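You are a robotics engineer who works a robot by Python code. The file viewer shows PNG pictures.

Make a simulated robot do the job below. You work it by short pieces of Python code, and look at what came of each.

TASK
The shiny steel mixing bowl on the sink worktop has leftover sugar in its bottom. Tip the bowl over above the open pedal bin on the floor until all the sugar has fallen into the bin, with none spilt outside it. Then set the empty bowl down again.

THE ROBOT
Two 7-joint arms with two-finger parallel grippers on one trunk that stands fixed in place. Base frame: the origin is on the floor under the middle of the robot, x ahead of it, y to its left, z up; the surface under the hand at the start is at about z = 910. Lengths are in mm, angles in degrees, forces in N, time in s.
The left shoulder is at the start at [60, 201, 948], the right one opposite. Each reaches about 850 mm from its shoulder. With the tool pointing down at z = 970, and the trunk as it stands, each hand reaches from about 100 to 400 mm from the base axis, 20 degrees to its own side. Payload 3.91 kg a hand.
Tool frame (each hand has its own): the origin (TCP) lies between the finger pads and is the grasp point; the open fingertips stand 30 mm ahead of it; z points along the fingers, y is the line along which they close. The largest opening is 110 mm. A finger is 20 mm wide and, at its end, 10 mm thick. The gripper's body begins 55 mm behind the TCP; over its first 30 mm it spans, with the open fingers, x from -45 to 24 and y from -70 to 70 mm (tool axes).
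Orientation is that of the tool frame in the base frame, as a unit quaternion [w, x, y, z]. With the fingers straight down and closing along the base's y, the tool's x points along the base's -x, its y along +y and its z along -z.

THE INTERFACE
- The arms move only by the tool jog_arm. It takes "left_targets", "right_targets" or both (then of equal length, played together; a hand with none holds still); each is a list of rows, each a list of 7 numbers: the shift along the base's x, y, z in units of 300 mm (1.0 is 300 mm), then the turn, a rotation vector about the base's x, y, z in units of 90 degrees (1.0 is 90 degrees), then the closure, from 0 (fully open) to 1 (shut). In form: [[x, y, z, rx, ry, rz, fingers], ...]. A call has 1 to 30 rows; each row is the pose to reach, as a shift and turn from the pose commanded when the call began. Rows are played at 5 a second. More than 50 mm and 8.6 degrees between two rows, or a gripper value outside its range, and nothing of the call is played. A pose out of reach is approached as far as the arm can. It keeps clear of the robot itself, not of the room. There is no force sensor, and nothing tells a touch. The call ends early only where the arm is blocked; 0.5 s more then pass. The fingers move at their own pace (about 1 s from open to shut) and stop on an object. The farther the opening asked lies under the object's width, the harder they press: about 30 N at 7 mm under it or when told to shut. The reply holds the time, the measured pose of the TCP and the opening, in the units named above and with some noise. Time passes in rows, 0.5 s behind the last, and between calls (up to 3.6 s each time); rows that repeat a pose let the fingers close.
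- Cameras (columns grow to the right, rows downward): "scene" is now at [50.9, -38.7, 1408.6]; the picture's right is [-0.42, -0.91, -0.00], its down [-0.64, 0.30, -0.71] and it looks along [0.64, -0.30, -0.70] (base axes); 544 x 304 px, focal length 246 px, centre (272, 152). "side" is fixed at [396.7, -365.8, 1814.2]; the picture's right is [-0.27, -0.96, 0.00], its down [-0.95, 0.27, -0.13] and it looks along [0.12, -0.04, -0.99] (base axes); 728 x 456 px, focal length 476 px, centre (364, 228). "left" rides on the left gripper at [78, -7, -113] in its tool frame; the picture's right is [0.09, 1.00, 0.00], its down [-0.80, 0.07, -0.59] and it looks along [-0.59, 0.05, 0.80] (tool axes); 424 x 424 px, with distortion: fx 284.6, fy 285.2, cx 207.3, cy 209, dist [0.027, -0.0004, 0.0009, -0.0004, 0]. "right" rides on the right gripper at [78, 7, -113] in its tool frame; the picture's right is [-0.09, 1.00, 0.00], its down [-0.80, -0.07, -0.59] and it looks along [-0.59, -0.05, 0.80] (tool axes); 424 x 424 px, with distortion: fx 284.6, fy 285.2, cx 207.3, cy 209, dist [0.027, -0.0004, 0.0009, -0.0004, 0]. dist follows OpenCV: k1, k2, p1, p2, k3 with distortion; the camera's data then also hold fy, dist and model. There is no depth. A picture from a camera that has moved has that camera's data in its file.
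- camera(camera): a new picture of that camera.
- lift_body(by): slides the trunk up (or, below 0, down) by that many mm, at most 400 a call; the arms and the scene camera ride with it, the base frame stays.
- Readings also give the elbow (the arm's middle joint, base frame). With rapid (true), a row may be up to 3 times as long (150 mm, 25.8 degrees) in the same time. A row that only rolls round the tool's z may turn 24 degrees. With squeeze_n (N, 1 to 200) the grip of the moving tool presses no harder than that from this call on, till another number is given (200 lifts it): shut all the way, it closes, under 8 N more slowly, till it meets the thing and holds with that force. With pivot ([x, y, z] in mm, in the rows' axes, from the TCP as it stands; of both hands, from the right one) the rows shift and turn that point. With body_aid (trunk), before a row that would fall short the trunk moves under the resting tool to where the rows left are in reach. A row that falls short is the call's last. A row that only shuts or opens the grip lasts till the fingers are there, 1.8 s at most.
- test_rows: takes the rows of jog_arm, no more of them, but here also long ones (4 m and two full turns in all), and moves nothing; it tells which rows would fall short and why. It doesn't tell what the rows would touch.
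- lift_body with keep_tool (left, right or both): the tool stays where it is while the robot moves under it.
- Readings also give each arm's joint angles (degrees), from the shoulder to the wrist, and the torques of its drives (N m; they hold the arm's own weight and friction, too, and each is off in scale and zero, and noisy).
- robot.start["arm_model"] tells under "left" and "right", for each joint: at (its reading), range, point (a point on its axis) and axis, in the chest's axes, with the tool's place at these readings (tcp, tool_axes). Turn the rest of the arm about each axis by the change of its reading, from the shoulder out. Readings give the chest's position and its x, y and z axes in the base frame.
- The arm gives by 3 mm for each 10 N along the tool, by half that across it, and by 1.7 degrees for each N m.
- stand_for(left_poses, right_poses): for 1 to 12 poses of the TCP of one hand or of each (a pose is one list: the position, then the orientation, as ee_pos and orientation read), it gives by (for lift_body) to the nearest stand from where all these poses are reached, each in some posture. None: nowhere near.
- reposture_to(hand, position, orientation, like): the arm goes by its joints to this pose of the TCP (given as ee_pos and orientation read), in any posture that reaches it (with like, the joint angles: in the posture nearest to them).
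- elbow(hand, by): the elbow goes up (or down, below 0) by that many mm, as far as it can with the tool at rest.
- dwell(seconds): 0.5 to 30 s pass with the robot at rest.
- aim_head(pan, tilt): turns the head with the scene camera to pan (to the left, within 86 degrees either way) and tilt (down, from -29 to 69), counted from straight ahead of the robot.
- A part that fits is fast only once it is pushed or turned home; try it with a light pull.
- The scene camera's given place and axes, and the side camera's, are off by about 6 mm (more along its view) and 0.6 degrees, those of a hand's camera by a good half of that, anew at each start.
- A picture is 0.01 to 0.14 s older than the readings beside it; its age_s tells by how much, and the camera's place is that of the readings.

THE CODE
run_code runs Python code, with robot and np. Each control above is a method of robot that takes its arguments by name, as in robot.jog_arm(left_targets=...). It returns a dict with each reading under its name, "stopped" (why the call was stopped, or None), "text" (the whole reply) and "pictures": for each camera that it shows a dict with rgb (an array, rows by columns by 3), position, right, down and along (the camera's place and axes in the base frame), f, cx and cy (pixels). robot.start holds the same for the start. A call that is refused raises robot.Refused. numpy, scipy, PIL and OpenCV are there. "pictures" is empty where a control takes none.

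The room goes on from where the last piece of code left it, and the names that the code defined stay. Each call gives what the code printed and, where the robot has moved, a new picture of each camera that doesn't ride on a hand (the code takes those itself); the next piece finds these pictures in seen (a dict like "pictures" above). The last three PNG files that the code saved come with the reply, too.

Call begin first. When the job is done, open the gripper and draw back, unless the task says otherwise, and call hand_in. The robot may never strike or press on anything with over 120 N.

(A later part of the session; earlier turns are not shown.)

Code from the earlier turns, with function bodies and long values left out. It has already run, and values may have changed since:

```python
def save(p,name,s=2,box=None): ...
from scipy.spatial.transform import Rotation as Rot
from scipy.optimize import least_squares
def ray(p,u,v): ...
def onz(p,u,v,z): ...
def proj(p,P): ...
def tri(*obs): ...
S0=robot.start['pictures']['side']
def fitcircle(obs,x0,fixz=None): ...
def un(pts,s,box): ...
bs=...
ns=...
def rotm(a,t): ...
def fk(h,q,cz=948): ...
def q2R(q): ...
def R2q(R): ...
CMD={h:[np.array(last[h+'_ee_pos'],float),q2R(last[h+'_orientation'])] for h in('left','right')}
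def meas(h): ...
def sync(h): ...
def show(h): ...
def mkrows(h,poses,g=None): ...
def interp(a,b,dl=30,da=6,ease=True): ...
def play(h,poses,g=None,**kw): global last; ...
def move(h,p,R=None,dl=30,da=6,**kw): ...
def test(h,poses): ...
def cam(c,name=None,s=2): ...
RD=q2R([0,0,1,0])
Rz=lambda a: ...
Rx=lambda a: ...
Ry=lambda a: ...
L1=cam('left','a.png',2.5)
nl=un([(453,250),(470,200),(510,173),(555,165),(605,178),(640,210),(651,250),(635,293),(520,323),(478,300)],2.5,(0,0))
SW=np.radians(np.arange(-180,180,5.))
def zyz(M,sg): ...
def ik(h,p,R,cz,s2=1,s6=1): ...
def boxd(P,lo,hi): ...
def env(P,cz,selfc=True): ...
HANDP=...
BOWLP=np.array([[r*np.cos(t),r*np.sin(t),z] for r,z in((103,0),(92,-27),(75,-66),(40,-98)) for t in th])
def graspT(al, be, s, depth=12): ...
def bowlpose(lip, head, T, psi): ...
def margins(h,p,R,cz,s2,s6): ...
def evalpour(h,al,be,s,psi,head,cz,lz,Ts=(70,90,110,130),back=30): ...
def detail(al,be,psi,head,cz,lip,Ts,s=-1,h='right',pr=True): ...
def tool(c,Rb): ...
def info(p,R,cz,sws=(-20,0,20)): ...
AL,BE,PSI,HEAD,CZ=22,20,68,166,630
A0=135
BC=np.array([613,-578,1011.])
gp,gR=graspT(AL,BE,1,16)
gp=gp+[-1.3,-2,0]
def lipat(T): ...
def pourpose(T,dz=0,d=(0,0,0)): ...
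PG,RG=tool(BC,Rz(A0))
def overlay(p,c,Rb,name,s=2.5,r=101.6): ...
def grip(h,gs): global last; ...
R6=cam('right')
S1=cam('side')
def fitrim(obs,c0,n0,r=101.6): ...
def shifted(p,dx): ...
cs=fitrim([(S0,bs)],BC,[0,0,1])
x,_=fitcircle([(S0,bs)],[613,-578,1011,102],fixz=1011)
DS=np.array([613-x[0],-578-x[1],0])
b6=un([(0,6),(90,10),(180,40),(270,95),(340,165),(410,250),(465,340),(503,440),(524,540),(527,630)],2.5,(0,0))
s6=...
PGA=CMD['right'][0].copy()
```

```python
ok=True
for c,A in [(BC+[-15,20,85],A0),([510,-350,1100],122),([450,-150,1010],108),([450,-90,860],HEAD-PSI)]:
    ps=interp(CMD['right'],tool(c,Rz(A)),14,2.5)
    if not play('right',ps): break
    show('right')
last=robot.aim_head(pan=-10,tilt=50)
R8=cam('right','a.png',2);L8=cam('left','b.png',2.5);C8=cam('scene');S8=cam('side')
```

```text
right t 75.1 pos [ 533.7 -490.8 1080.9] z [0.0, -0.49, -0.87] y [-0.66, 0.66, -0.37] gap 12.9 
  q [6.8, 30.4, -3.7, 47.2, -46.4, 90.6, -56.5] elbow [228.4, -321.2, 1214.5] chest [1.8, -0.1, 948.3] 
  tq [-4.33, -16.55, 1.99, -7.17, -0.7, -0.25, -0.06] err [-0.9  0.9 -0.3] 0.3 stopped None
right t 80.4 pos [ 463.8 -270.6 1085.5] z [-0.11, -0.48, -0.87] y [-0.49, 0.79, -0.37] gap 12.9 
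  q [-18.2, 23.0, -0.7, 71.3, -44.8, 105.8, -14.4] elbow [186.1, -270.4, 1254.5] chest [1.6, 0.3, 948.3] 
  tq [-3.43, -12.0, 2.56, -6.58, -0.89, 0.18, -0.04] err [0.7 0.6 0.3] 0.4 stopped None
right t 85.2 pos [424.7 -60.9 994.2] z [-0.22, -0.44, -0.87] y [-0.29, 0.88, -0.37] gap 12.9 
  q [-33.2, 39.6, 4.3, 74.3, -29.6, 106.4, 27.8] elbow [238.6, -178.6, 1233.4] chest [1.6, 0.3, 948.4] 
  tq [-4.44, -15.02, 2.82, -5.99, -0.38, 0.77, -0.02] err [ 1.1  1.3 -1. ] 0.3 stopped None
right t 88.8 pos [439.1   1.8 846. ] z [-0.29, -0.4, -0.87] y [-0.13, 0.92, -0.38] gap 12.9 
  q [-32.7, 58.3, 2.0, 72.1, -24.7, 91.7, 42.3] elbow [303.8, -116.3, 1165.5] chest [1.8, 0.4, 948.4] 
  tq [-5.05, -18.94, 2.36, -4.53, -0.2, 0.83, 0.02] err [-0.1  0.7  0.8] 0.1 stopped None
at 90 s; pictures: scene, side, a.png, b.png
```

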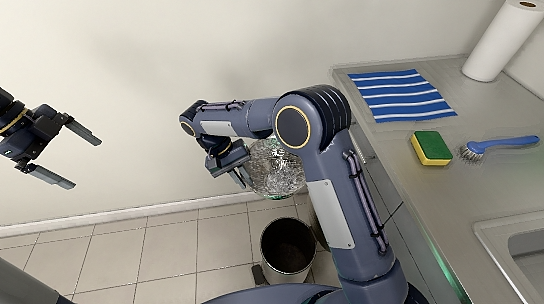

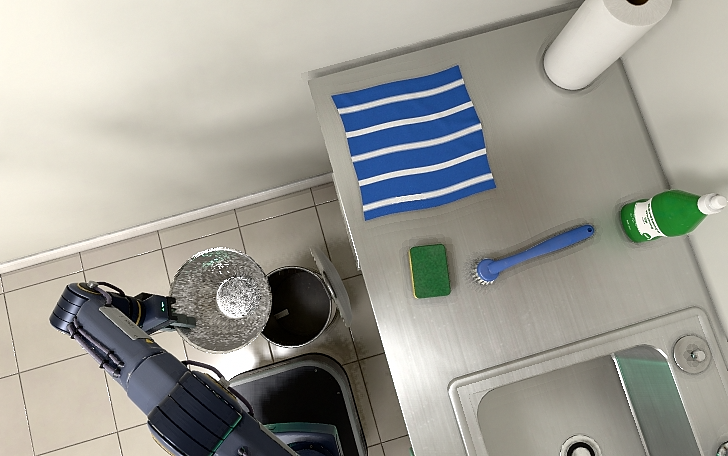

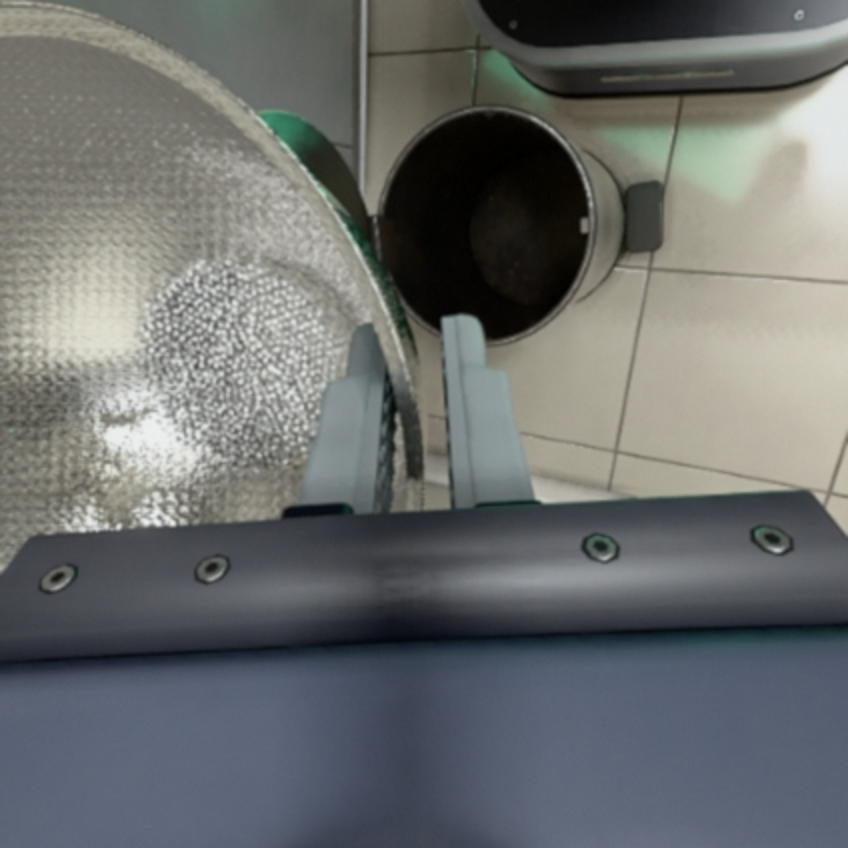

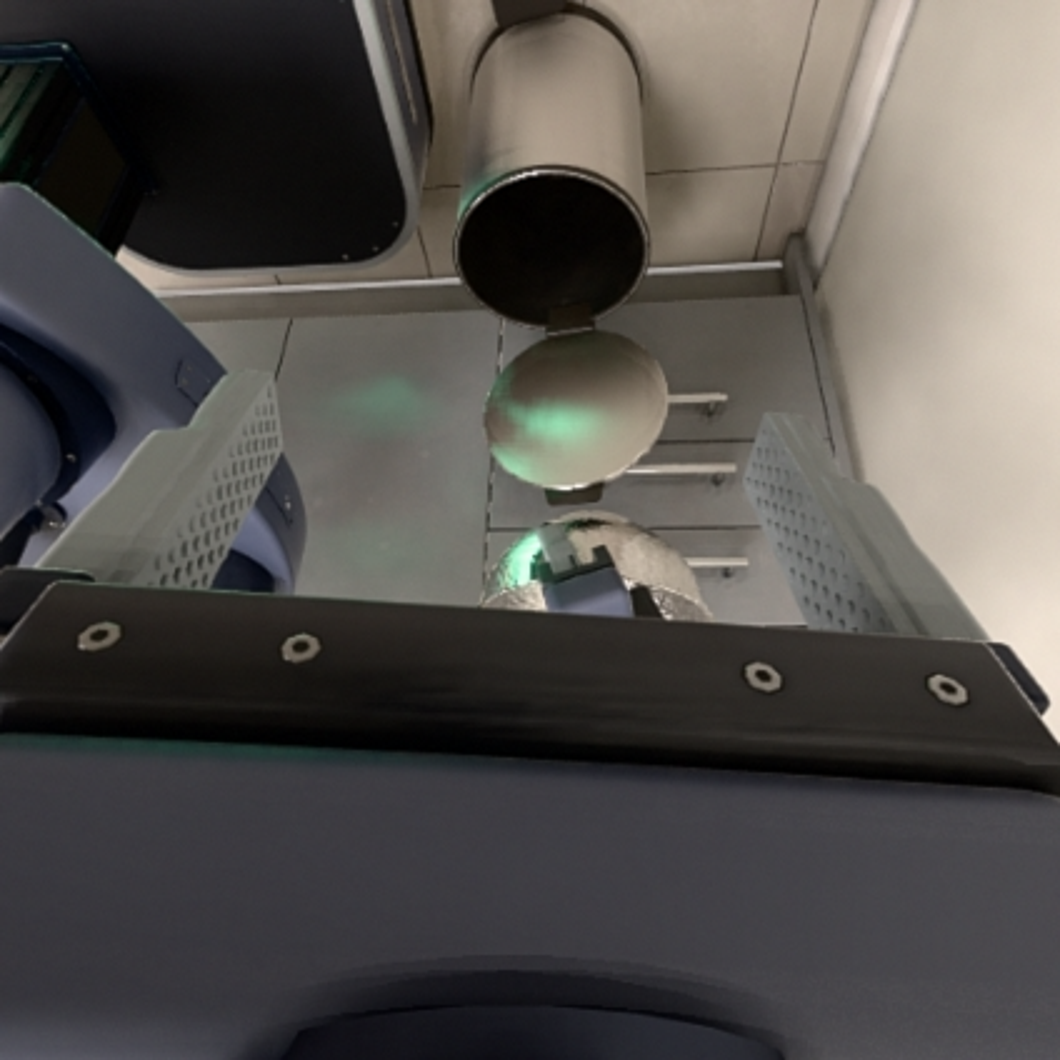

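```python
def lookpose(campos,target,off=22):
    v=np.array(target,float)-campos;az=np.degrees(np.arctan2(v[1],v[0]));el=np.degrees(np.arctan2(np.hypot(v[0],v[1]),-v[2]))
    R=Rz(az)@Ry(-(el-off))@RD
    return np.array(campos,float)-R@np.array([78,-7,-113.]),R
pl,Rl=lookpose(np.array([610,380,1050.]),[430,-120,770]);print(pl,Rl[:,2], pl-205*Rl[:,2])
ps=interp(CMD['left'],(pl,Rl));t=test('left',ps);print(t)
if 'every' in t: play('left',ps);show('left')
L9=cam('left','a.png',2.5);S9=cam('side');save(S9,'b.png',7,(155,235,285,365));R9=cam('right','c.png',2.5)
```

```text
[ 571.7  252.9 1014.1] [-0.2 -0.6 -0.8] [ 616.5  377.5 1170.6]
every row is in reach
left t 92.0 pos [ 569.2  256.2 1013.8] z [-0.22, -0.61, -0.76] y [0.94, -0.34, -0.0] gap 110.0 
  q [6.3, 48.1, -9.9, 33.6, 23.8, 114.4, -114.4] elbow [310.4, 306.1, 1153.0] chest [2.1, 0.2, 947.8] 
  tq [-6.0, -17.39, 1.77, -5.22, 0.5, 0.12, 0.06] err [-2.5  3.3 -0.3] 0.3 stopped None
at 92 s; pictures: scene, side, a.png, b.png, c.png
```

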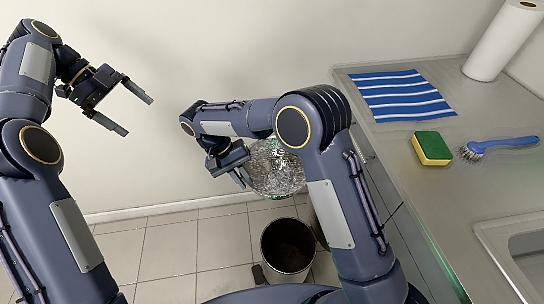

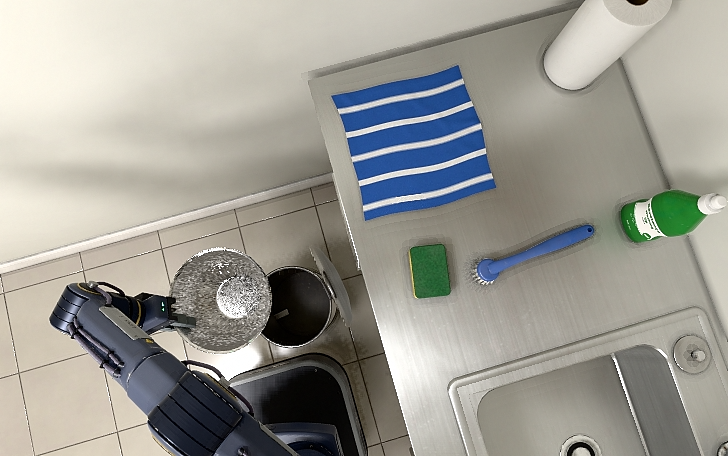

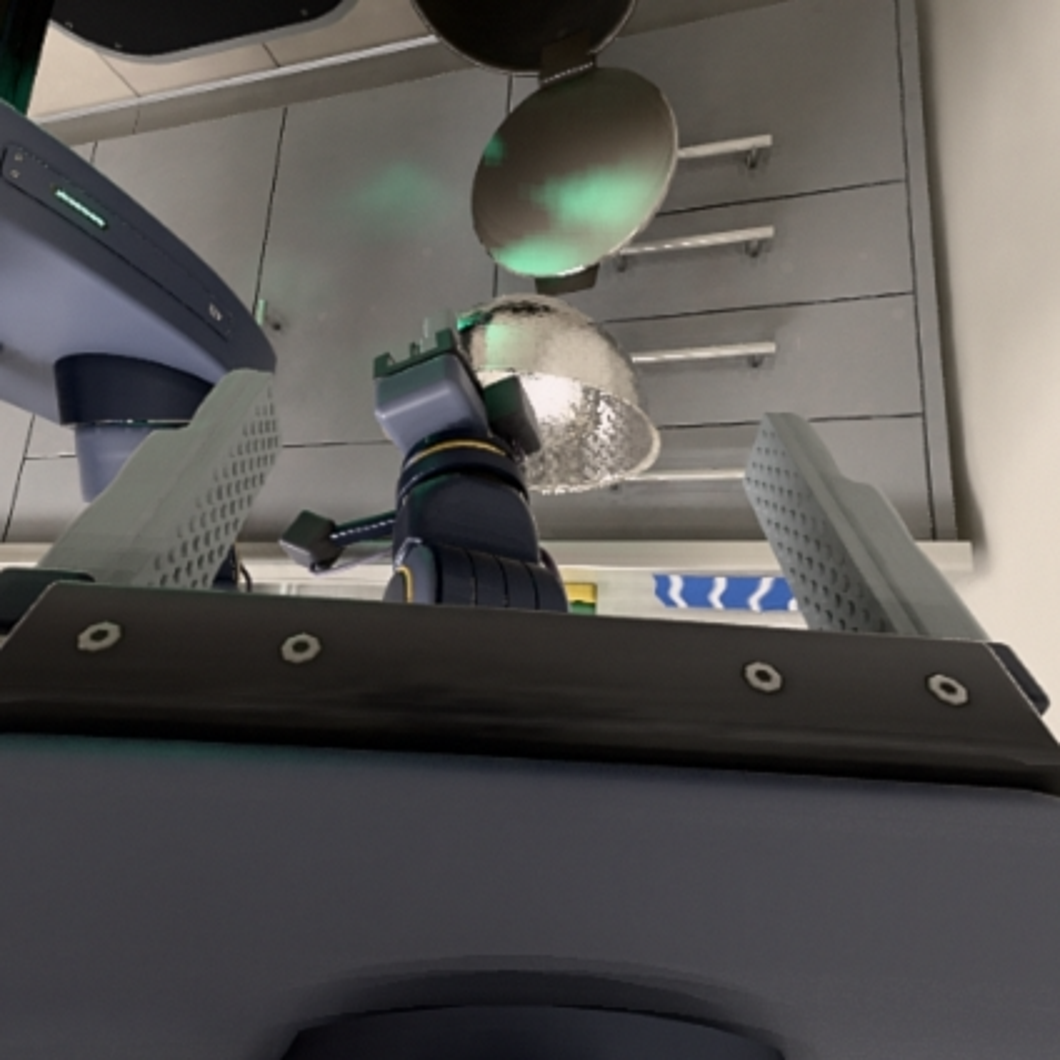

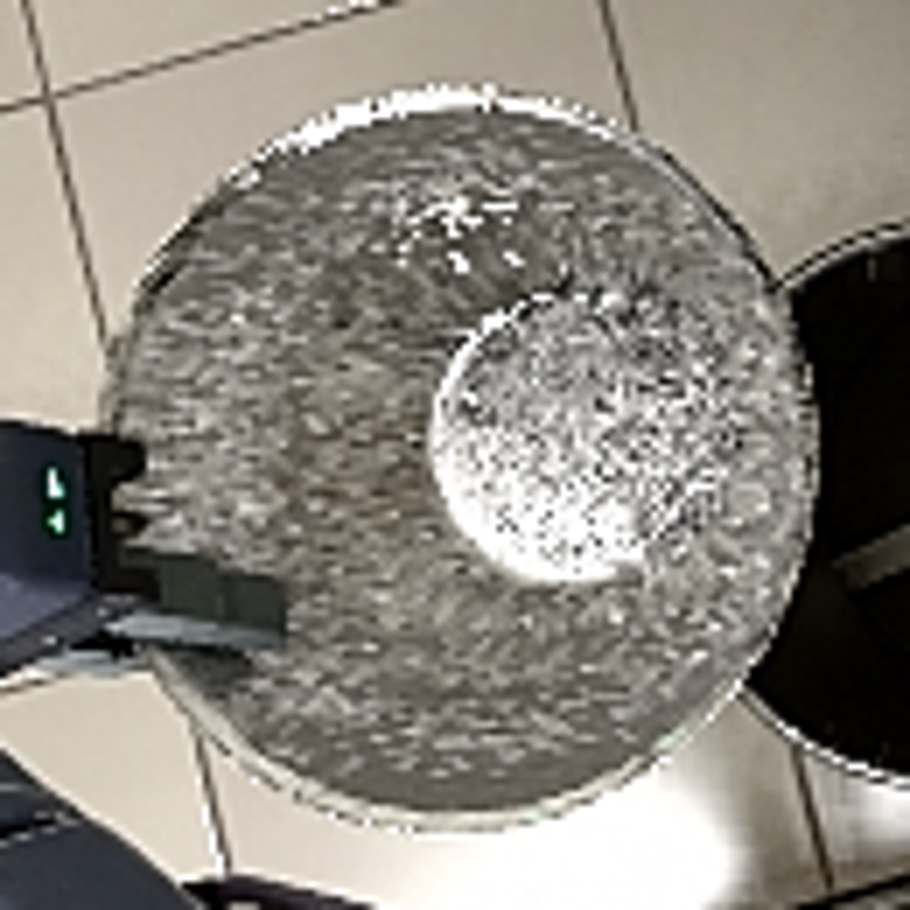

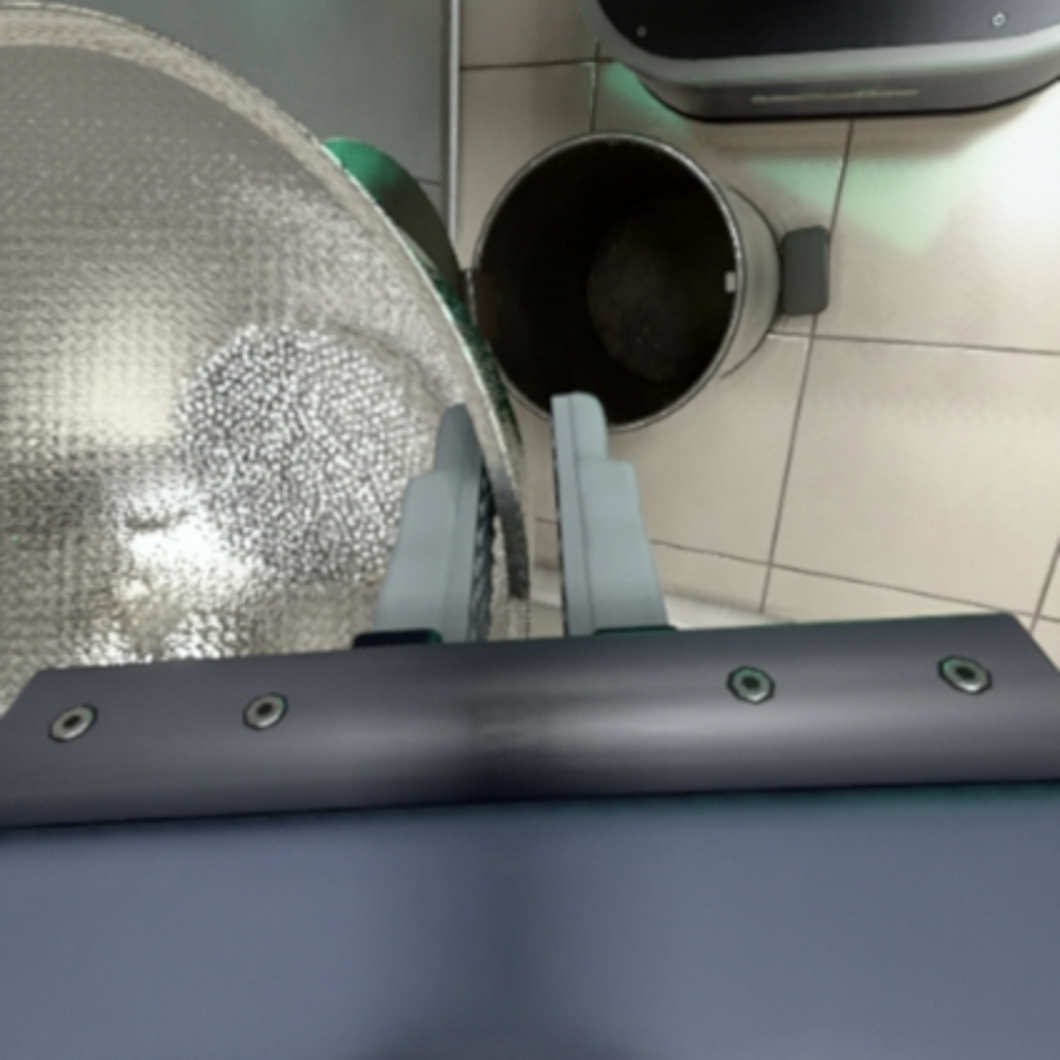

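```python
s9=un([(102,400),(145,275),(240,170),(350,105),(470,88),(610,120),(720,205),(795,320),(820,440),(795,590),(720,720),(600,800),(460,833),(310,808),(195,725)],7,(155,235))
l9=un([(490,371),(540,371),(600,387),(645,415),(662,442),(650,468),(605,487),(555,494)],2.5,(0,0))
b9=b6+np.array([0,-1.0])*np.array([1,1,1,1,.5,0,0,0,0,0])[:,None]
for obs in([(R9,b9),(L9,l9)],[(R9,b9),(L9,l9),(shifted(S9,DS),s9)]):
    c,n,f=fitrim(obs,[460,-90,865],[0,0.1,1],102.3);print(c,n.round(3).tolist(),np.degrees(np.arccos(n[2])),(Rz(-(HEAD-PSI))@n).round(3).tolist(),f)
r9=un([(474,270),(490,210),(540,156),(610,131),(670,145),(720,190),(747,270),(735,340),(690,402),(630,429),(545,418),(495,365)],2.5,(0,0))
l9b=un([(412,3),(440,43),(490,68),(530,75),(612,43),(635,5)],2.5,(0,0))
for obs in ([(R9,r9),(L1,nl),(L9,l9b)],[(R9,r9),(L1,nl),(L9,l9b),(S0,ns)]):
    print(fitcircle(obs,[410,-144,360,122]))
```

```text
[460.4 -91.9 870.5] [-0.052, 0.095, 0.994] 6.211167300291426 [0.101, 0.038, 0.994] [-1.1  0.5  1.1  1.3 -1.1 -0.8  0.5  0.3  0.1 -0.5 -1.8  0.4  1.1  0.9
  1.2  0.5  0.2  1.3]
[460.1 -92.1 870. ] [-0.05, 0.088, 0.995] 5.797806177159043 [0.094, 0.037, 0.995] [-1.7 -0.3  0.3  0.7 -1.5 -1.   0.5  0.5  0.4 -0.1 -1.6  0.6  1.2  0.9
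  1.4  0.9  0.7  1.8  0.3 -0.1 -1.3 -0.9 -1.1 -0.8 -0.8  0.3  1.   1.5
  2.7  2.4  2.7  3.2  2.6]
(array([ 414.6, -140.6,  363.6,  120.3]), array([-1.4, -0.3, -0.8, -0.1, -0.3, -0.4,  0. , -0.1, -0.5, -1.8, -1.6,
       -2.5, -0.1,  0.8,  0.8,  1. ,  0.7,  0.4,  0.3,  0.6, -0.8, -0.8,
       -0.4,  1.5,  1.1,  2.1,  3.3,  1.8]))
(array([ 413. , -142.1,  360.7,  121.3]), array([-1.8, -1. , -1.9, -1.3, -1.4, -1. , -0. ,  0.3,  0.1, -1.1, -1.1,
       -2.4, -0.8,  0.1,  0.2,  0.6,  0.6,  0.5,  0.6,  0.9, -0.8, -1.1,
       -0.7,  1.3,  1. ,  2.1,  3.5,  2.1,  0.3, -0.9, -0.9, -1.2, -0.6,
        0.8,  2.1,  2.7,  2.4,  1.9,  1. ]))
at 92 s; pictures: none, as the robot has not moved
```

```python
gp0,gR0=gp.copy(),gR.copy()
cb=np.array([460.2,-92,870.2]);nb=np.array([-0.051,0.091,0.9945]);nb/=np.linalg.norm(nb)
Rb=Rot.align_vectors([nb],[[0,0,1]])[0].as_matrix()@Rz(HEAD-PSI)
p,R=meas('right');gp=Rb.T@(p-cb);gR=Rb.T@R
print(gp,np.degrees(np.arctan2(gp[1],gp[0])),gR.round(2).tolist(), 'tip',gp+30*gR[:,2])
BIN=np.array([413,-142,362.])
PSI=64
def lipat(T):
    return np.array([np.interp(T,[0,25,55,75],[360,400,432,436]),np.interp(T,[0,25,55,75],[-66,-92,-124,-135]),np.interp(T,[0,25,55,75,105,130],[545,505,472,462,462,488])])
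for T in range(0,141,10):
    c,Rb=bowlpose(lipat(T),HEAD,T,PSI);p,R=tool(c,Rb)
    q,jm,cm,E=margins('right',p,R,625,1,1);m=np.minimum(jm,cm/2);m[np.abs(SW)>1]=-99;i=m.argmax()
    print(T,p.round(),'bowl',round(env(c+BOWLP@Rb.T,625).min()),'hand',round(env(p+HANDP@R.T,625).min()),q[i].round(),round(cm[i]),'W',(p-205*R[:,2]).round())
ps=[pourpose(T,323) for T in range(0,141,5)]
print(test('right',ps))
```

```text
[ 97.6   8.8 -14.1] 5.134971481806669 [[0.09, 0.96, -0.27], [0.93, 0.01, 0.38], [0.36, -0.28, -0.89]] tip [ 89.6  20.  -40.7]
0 [428.   3. 531.] bowl 75 hand 204 [-51.  60. -31.  74.   1.  87.  19.] 75 W [492.  73. 713.]
10 [446.  -7. 524.] bowl 64 hand 205 [-50.  57. -26.  78.  -9.  79.  27.] 79 W [478.  70. 711.]
20 [462. -18. 517.] bowl 54 hand 191 [-47.  55. -20.  82. -21.  72.  38.] 85 W [463.  68. 703.]
30 [474. -28. 512.] bowl 46 hand 175 [-45.  53. -14.  87. -35.  67.  51.] 92 W [444.  65. 692.]
40 [482. -38. 509.] bowl 39 hand 160 [-42.  52.  -8.  92. -51.  65.  66.] 100 W [422.  63. 678.]
50 [488. -48. 506.] bowl 33 hand 146 [-42.  52.  -7.  97. -63.  63.  80.] 99 W [401.  60. 658.]
60 [489. -54. 505.] bowl 31 hand 129 [-43.  53.  -7. 102. -74.  65.  95.] 97 W [378.  59. 635.]
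70 [484. -58. 506.] bowl 33 hand 106 [-44.  56.  -6. 106. -84.  69. 109.] 94 W [354.  60. 611.]
80 [478. -59. 508.] bowl 36 hand 86 [-50.  60. -11. 108. -88.  72. 121.] 79 W [332.  63. 584.]
90 [470. -57. 511.] bowl 42 hand 69 [-51.  64. -10. 110. -92.  81. 132.] 77 W [313.  68. 556.]
100 [461. -55. 513.] bowl 49 hand 52 [-55.  70. -14. 109. -92.  86. 141.] 67 W [300.  71. 526.]
110 [453. -53. 518.] bowl 54 hand 41 [-63.  77. -21. 108. -88.  87. 149.] 48 W [292.  73. 499.]
120 [444. -51. 527.] bowl 59 hand 37 [-66.  82. -24. 107. -86.  92. 155.] 41 W [289.  74. 475.]
130 [436. -49. 535.] bowl 63 hand 29 [-71.  89. -31. 104. -80.  93. 159.] 25 W [293.  73. 452.]
140 [428. -47. 530.] bowl 65 hand 8 [-71.  96. -33. 100. -76.  99. 164.] 24 W [301.  71. 420.]
every row is in reach
at 92 s; pictures: scene, side
```

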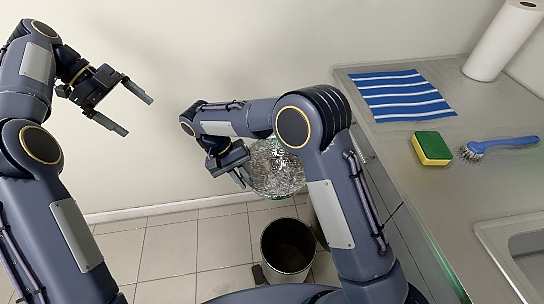

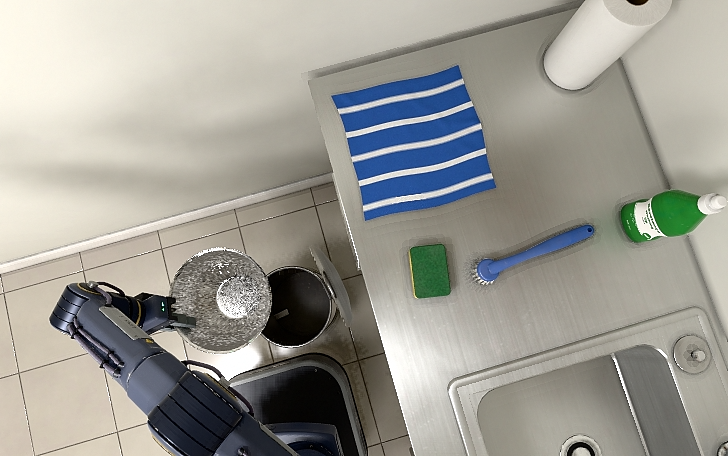

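```python
PSI=71
for T in (0,30,60,90,110,120,130,140):
    c,Rb=bowlpose(lipat(T),HEAD,T,PSI);p,R=tool(c,Rb)
    q,jm,cm,E=margins('right',p,R,625,1,1);m=np.minimum(jm,cm/2);m[np.abs(SW)>1]=-99;i=m.argmax()
    print(T,p.round(),'bowl',round(env(c+BOWLP@Rb.T,625).min()),'hand',round(env(p+HANDP@R.T,625).min()),q[i].round(),round(cm[i]),'W',(p-205*R[:,2]).round())
print(test('right',[pourpose(T,323) for T in range(0,141,5)]))
move('right',*pourpose(0,323),dl=8,da=1.2)
def lift(by):
    global last
    z0=last['chest position'][2]
    last=robot.lift_body(by=by)
    dz=last['chest position'][2]-z0
    for h in CMD: CMD[h][0]=CMD[h][0]+[0,0,dz]
    show('right');show('left')
lift(-160)
cam('left','a.png',2);cam('right','b.png',2)
```

```text
0 [440.   6. 531.] bowl 75 hand 205 [-46.  60. -26.  70.  -0.  90.  26.] 91 W [512.  68. 713.]
30 [484. -25. 517.] bowl 46 hand 188 [-44.  53. -15.  84. -32.  68.  53.] 96 W [461.  60. 702.]
60 [496. -50. 514.] bowl 31 hand 145 [-38.  51.  -1. 100. -75.  66.  97.] 110 W [388.  56. 653.]
90 [471. -52. 522.] bowl 43 hand 88 [-52.  60. -10. 110. -92.  78. 135.] 74 W [313.  67. 577.]
110 [451. -46. 528.] bowl 54 hand 61 [-57.  71. -13. 110. -94.  92. 153.] 57 W [285.  74. 518.]
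120 [440. -44. 537.] bowl 59 hand 54 [-57.  75. -13. 109. -94. 102. 160.] 44 W [279.  75. 493.]
130 [431. -42. 543.] bowl 64 hand 45 [-74.  87. -31. 107. -81.  90. 165.] 16 W [280.  75. 468.]
140 [422. -39. 537.] bowl 66 hand 24 [-74.  94. -33. 103. -77.  96. 170.] 14 W [286.  74. 433.]
every row is in reach
right t 94.1 pos [439.3   6.1 852.6] z [-0.35, -0.3, -0.89] y [-0.09, 0.95, -0.28] gap 12.9 
  q [-30.2, 57.3, 3.6, 70.6, -20.4, 92.3, 41.4] elbow [304.5, -128.6, 1171.0] chest [2.2, 0.2, 947.8] 
  tq [-4.67, -18.79, 2.87, -5.15, 0.0, 0.72, -0.07] err [-0.5 -0.2 -1.3] 0.2 stopped None
right t 96.6 pos [440.2   6.3 693.6] z [-0.35, -0.3, -0.89] y [-0.09, 0.95, -0.28] gap 12.9 
  q [-29.5, 57.5, 4.7, 70.6, -21.2, 92.4, 41.8] elbow [309.2, -129.3, 1008.0] chest [2.3, 1.7, 789.5] 
  tq [-4.96, -18.4, 2.74, -5.08, -0.05, 0.66, 0.01] err [ 0.4  0.  -2. ] 0.2 stopped None
left t 96.6 pos [569.5 255.  854.5] z [-0.22, -0.61, -0.76] y [0.94, -0.34, -0.0] gap 110.0 
  q [5.8, 48.0, -11.4, 34.2, 24.8, 114.1, -115.0] elbow [310.5, 300.9, 995.0] chest [2.3, 1.7, 789.5] 
  tq [-5.87, -16.27, 1.69, -5.14, 0.44, 0.14, 0.01] err [-2.2  2.1 -1.3] 0.1 stopped None
at 97 s; pictures: scene, side, a.png, b.png
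```

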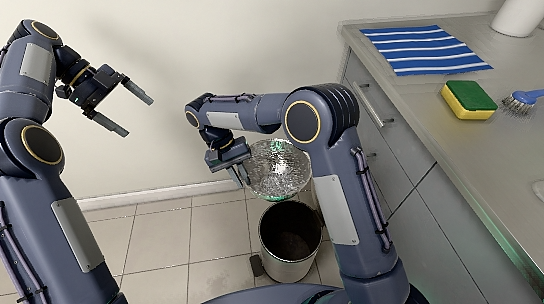

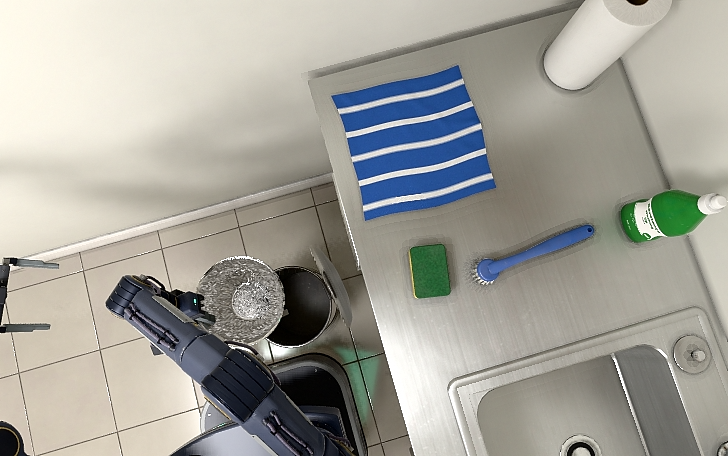

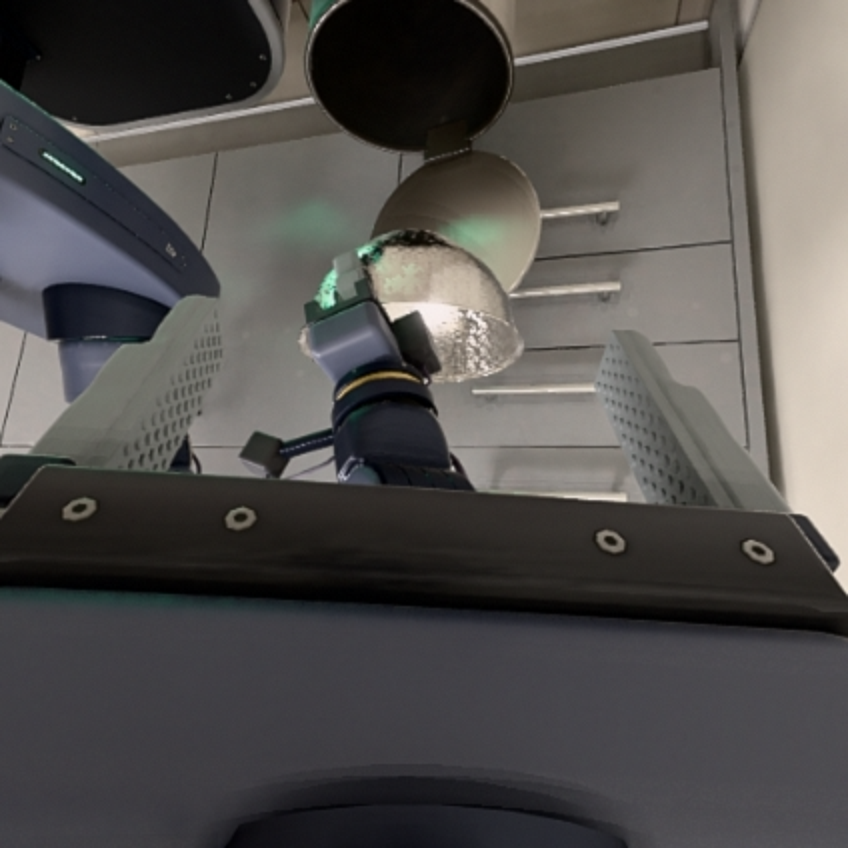

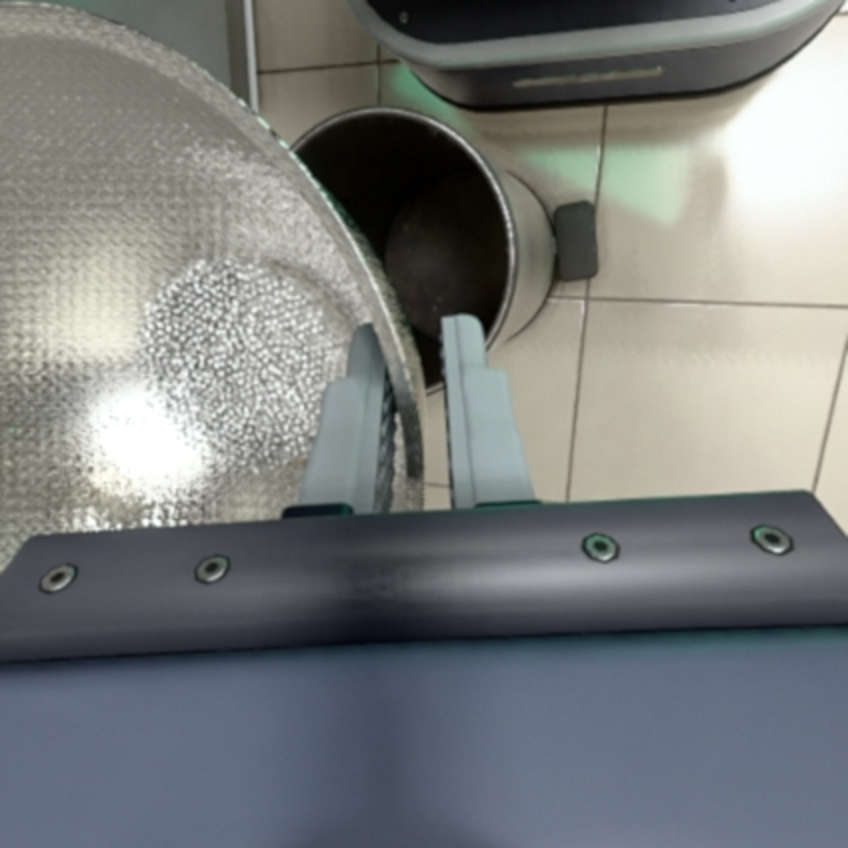

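```python
lift(-163)
CMD['right'][0]=CMD['right'][0]+[0,0,-1.5]
last=robot.aim_head(pan=-15,tilt=55)
print(test('right',[pourpose(T) for T in range(0,136,5)]))
move('right',*pourpose(0),dl=5)
play('right',[pourpose(T) for T in np.arange(1,35.1,1.25)]+[pourpose(35)]);show('right')
cam('left','a.png',2);cam('right','b.png',2);cam('scene','c.png',2.5)
```

```text
right t 99.2 pos [439.8   6.7 530.7] z [-0.35, -0.3, -0.89] y [-0.09, 0.95, -0.28] gap 12.9 
  q [-29.6, 57.4, 4.6, 70.4, -21.1, 92.6, 41.7] elbow [307.5, -134.6, 842.4] chest [1.5, 0.3, 624.1] 
  tq [-5.1, -18.3, 2.83, -4.73, -0.07, 0.7, 0.0] err [0.  0.4 0.5] 0.2 stopped None
left t 99.2 pos [567.6 255.9 692.5] z [-0.22, -0.61, -0.76] y [0.94, -0.34, -0.0] gap 110.0 
  q [5.8, 48.1, -11.3, 33.8, 24.9, 114.5, -114.8] elbow [311.2, 301.8, 827.4] chest [1.5, 0.3, 624.1] 
  tq [-5.65, -16.1, 1.32, -5.65, 0.42, 0.16, 0.01] err [-4.1  3.   2.1] 0.2 stopped None
every row is in reach
right t 100.7 pos [439.4   4.9 532.7] z [-0.35, -0.3, -0.89] y [-0.09, 0.95, -0.29] gap 12.9 
  q [-29.7, 57.2, 4.6, 70.5, -21.1, 92.7, 41.8] elbow [306.1, -131.9, 843.6] chest [1.5, 0.3, 624.1] 
  tq [-5.49, -18.89, 2.95, -5.58, -0.02, 0.85, -0.03] err [-0.4 -1.4  1.8] 0.2 stopped None
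right t 106.7 pos [487.8 -29.7 518. ] z [0.19, -0.44, -0.88] y [0.12, 0.9, -0.42] gap 12.9 
  q [-39.7, 51.3, -7.3, 86.8, -42.0, 67.6, 62.0] elbow [264.1, -117.8, 880.3] chest [1.4, 0.3, 624.1] 
  tq [-5.33, -17.19, 1.29, -5.58, -0.65, 0.51, -0.09] err [0.  0.  1.1] 0.2 stopped None
at 108 s; pictures: scene, side, a.png, b.png, c.png
```

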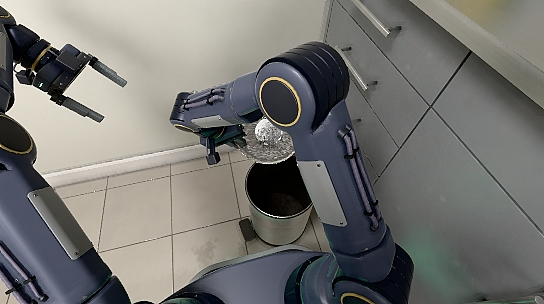

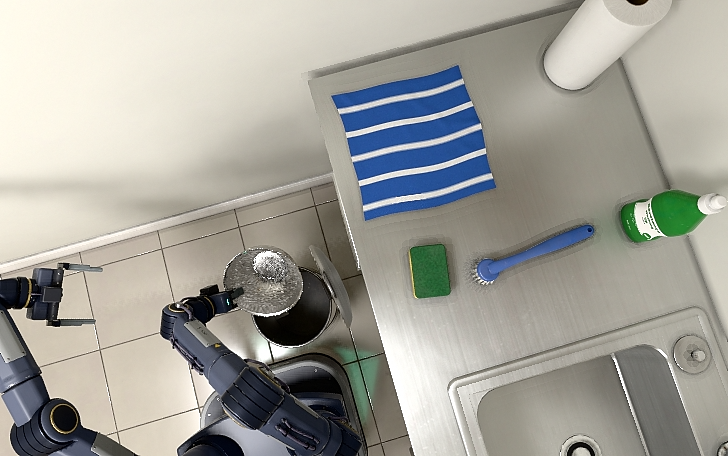

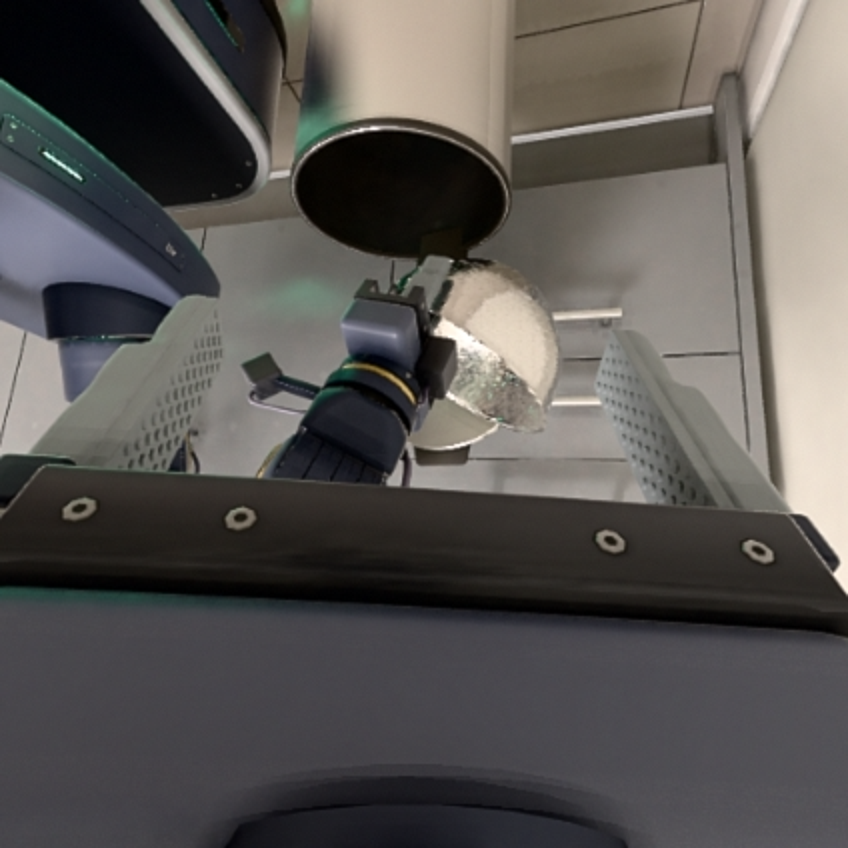

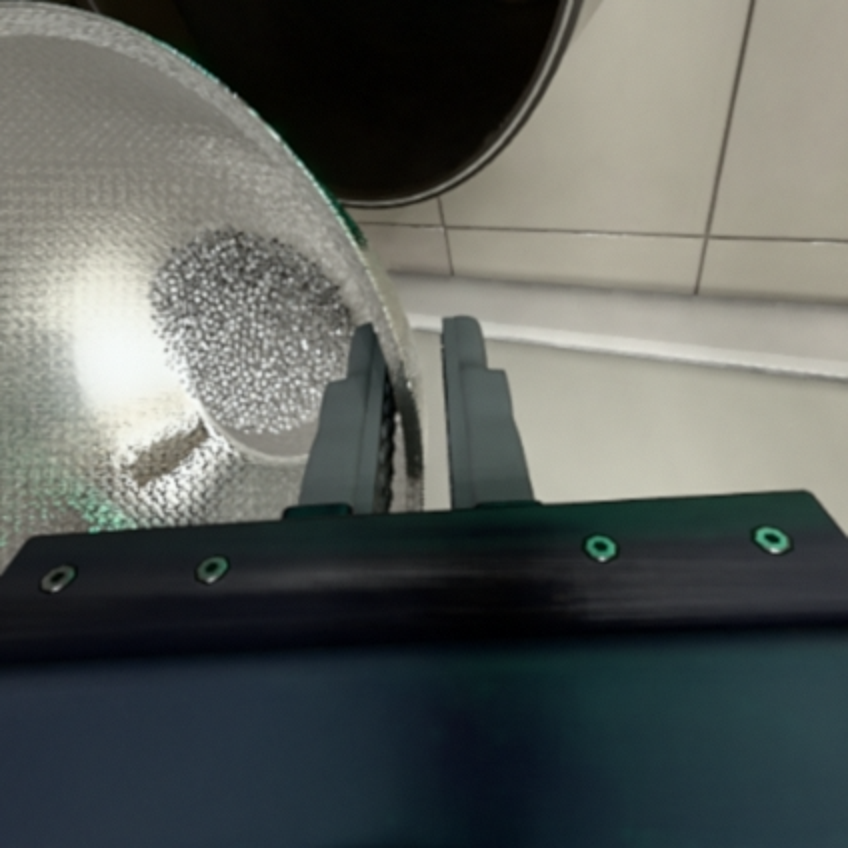

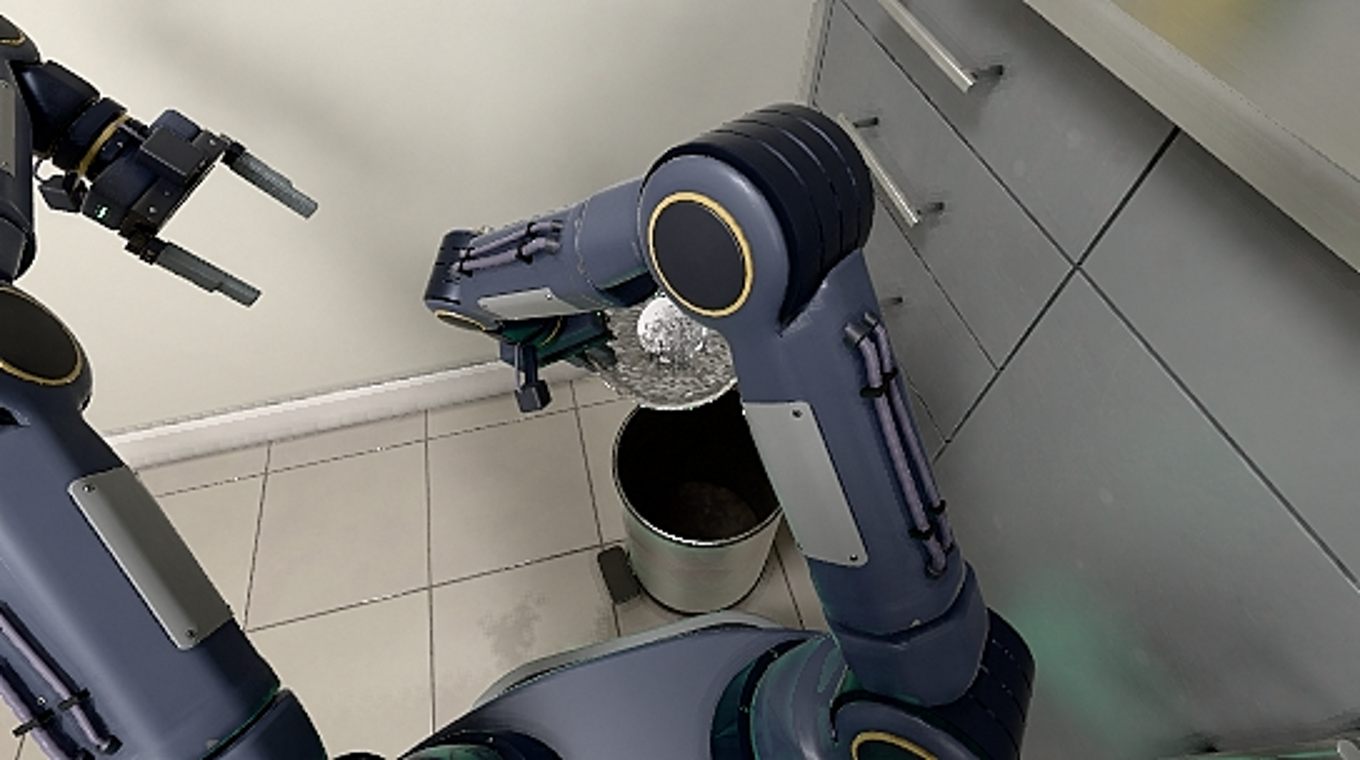

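```python
L10=cam('left');R10=cam('right');C10=cam('scene')
l10=un([(291,182),(305,146),(345,124),(390,119),(450,131),(495,162),(513,195),(500,230),(400,258),(350,247),(310,220)],2,(0,0))
r10=un([(583,3),(565,65),(525,130),(470,180),(420,202),(370,209)],2,(0,0))
c10=un([(611,462),(622,420),(625,505),(660,538),(700,547),(750,538),(780,515)],2.5,(0,0))
print(fitcircle([(R9,r9),(R10,r10),(L10,l10),(L1,nl)],[410,-144,360,122]))
print(fitcircle([(R9,r9),(R10,r10)],[410,-144,360,122]))
def tilt(a,b,step):
    n=int(round(abs(b-a)/step)); ok=play('right',[pourpose(T) for T in np.linspace(a,b,n+1)[1:]]);show('right');return ok
tilt(35,70,1.2)
cam('left','a.png',2);cam('right','b.png',2);cam('scene','c.png',2.5)
```

```text
(array([ 414.6, -144.5,  350. ,  121.4]), array([-0.6,  0.5, -0.1,  0.6,  0.4,  0.2,  0.7,  0.6,  0.3, -0.9, -0.7,
       -1.7, -0.5,  1.6,  0.7, -0.4, -1.2, -0.9, -1.9, -0.5,  0.4,  0.4,
        0.3, -0.2,  1.7,  2.1,  0.6,  0.3, -1.3,  0.2, -0.4, -1.1, -1.2,
       -1.3, -0.8,  0.4,  1.8,  1.1,  0.8]))
(array([ 413.6, -142.9,  350.8,  120.9]), array([ 0. ,  0.9,  0. ,  0.3, -0.3, -0.5,  0.1,  0.3,  0.3, -0.5,  0.1,
       -0.9, -1.3,  1.2,  0.7, -0. , -0.5,  0. ]))
right t 114.0 pos [489.4 -52.8 517.9] z [0.63, -0.54, -0.56] y [0.37, 0.84, -0.4] gap 12.8 
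  q [-58.9, 55.9, -25.3, 105.2, -70.3, 54.0, 106.9] elbow [204.2, -37.9, 886.4] chest [1.3, 0.4, 624.1] 
  tq [-4.14, -15.13, -1.29, -4.01, -0.9, 1.14, -0.13] err [0.1 0.8 1.9] 0.3 stopped None
at 114 s; pictures: scene, side, a.png, b.png, c.png
```

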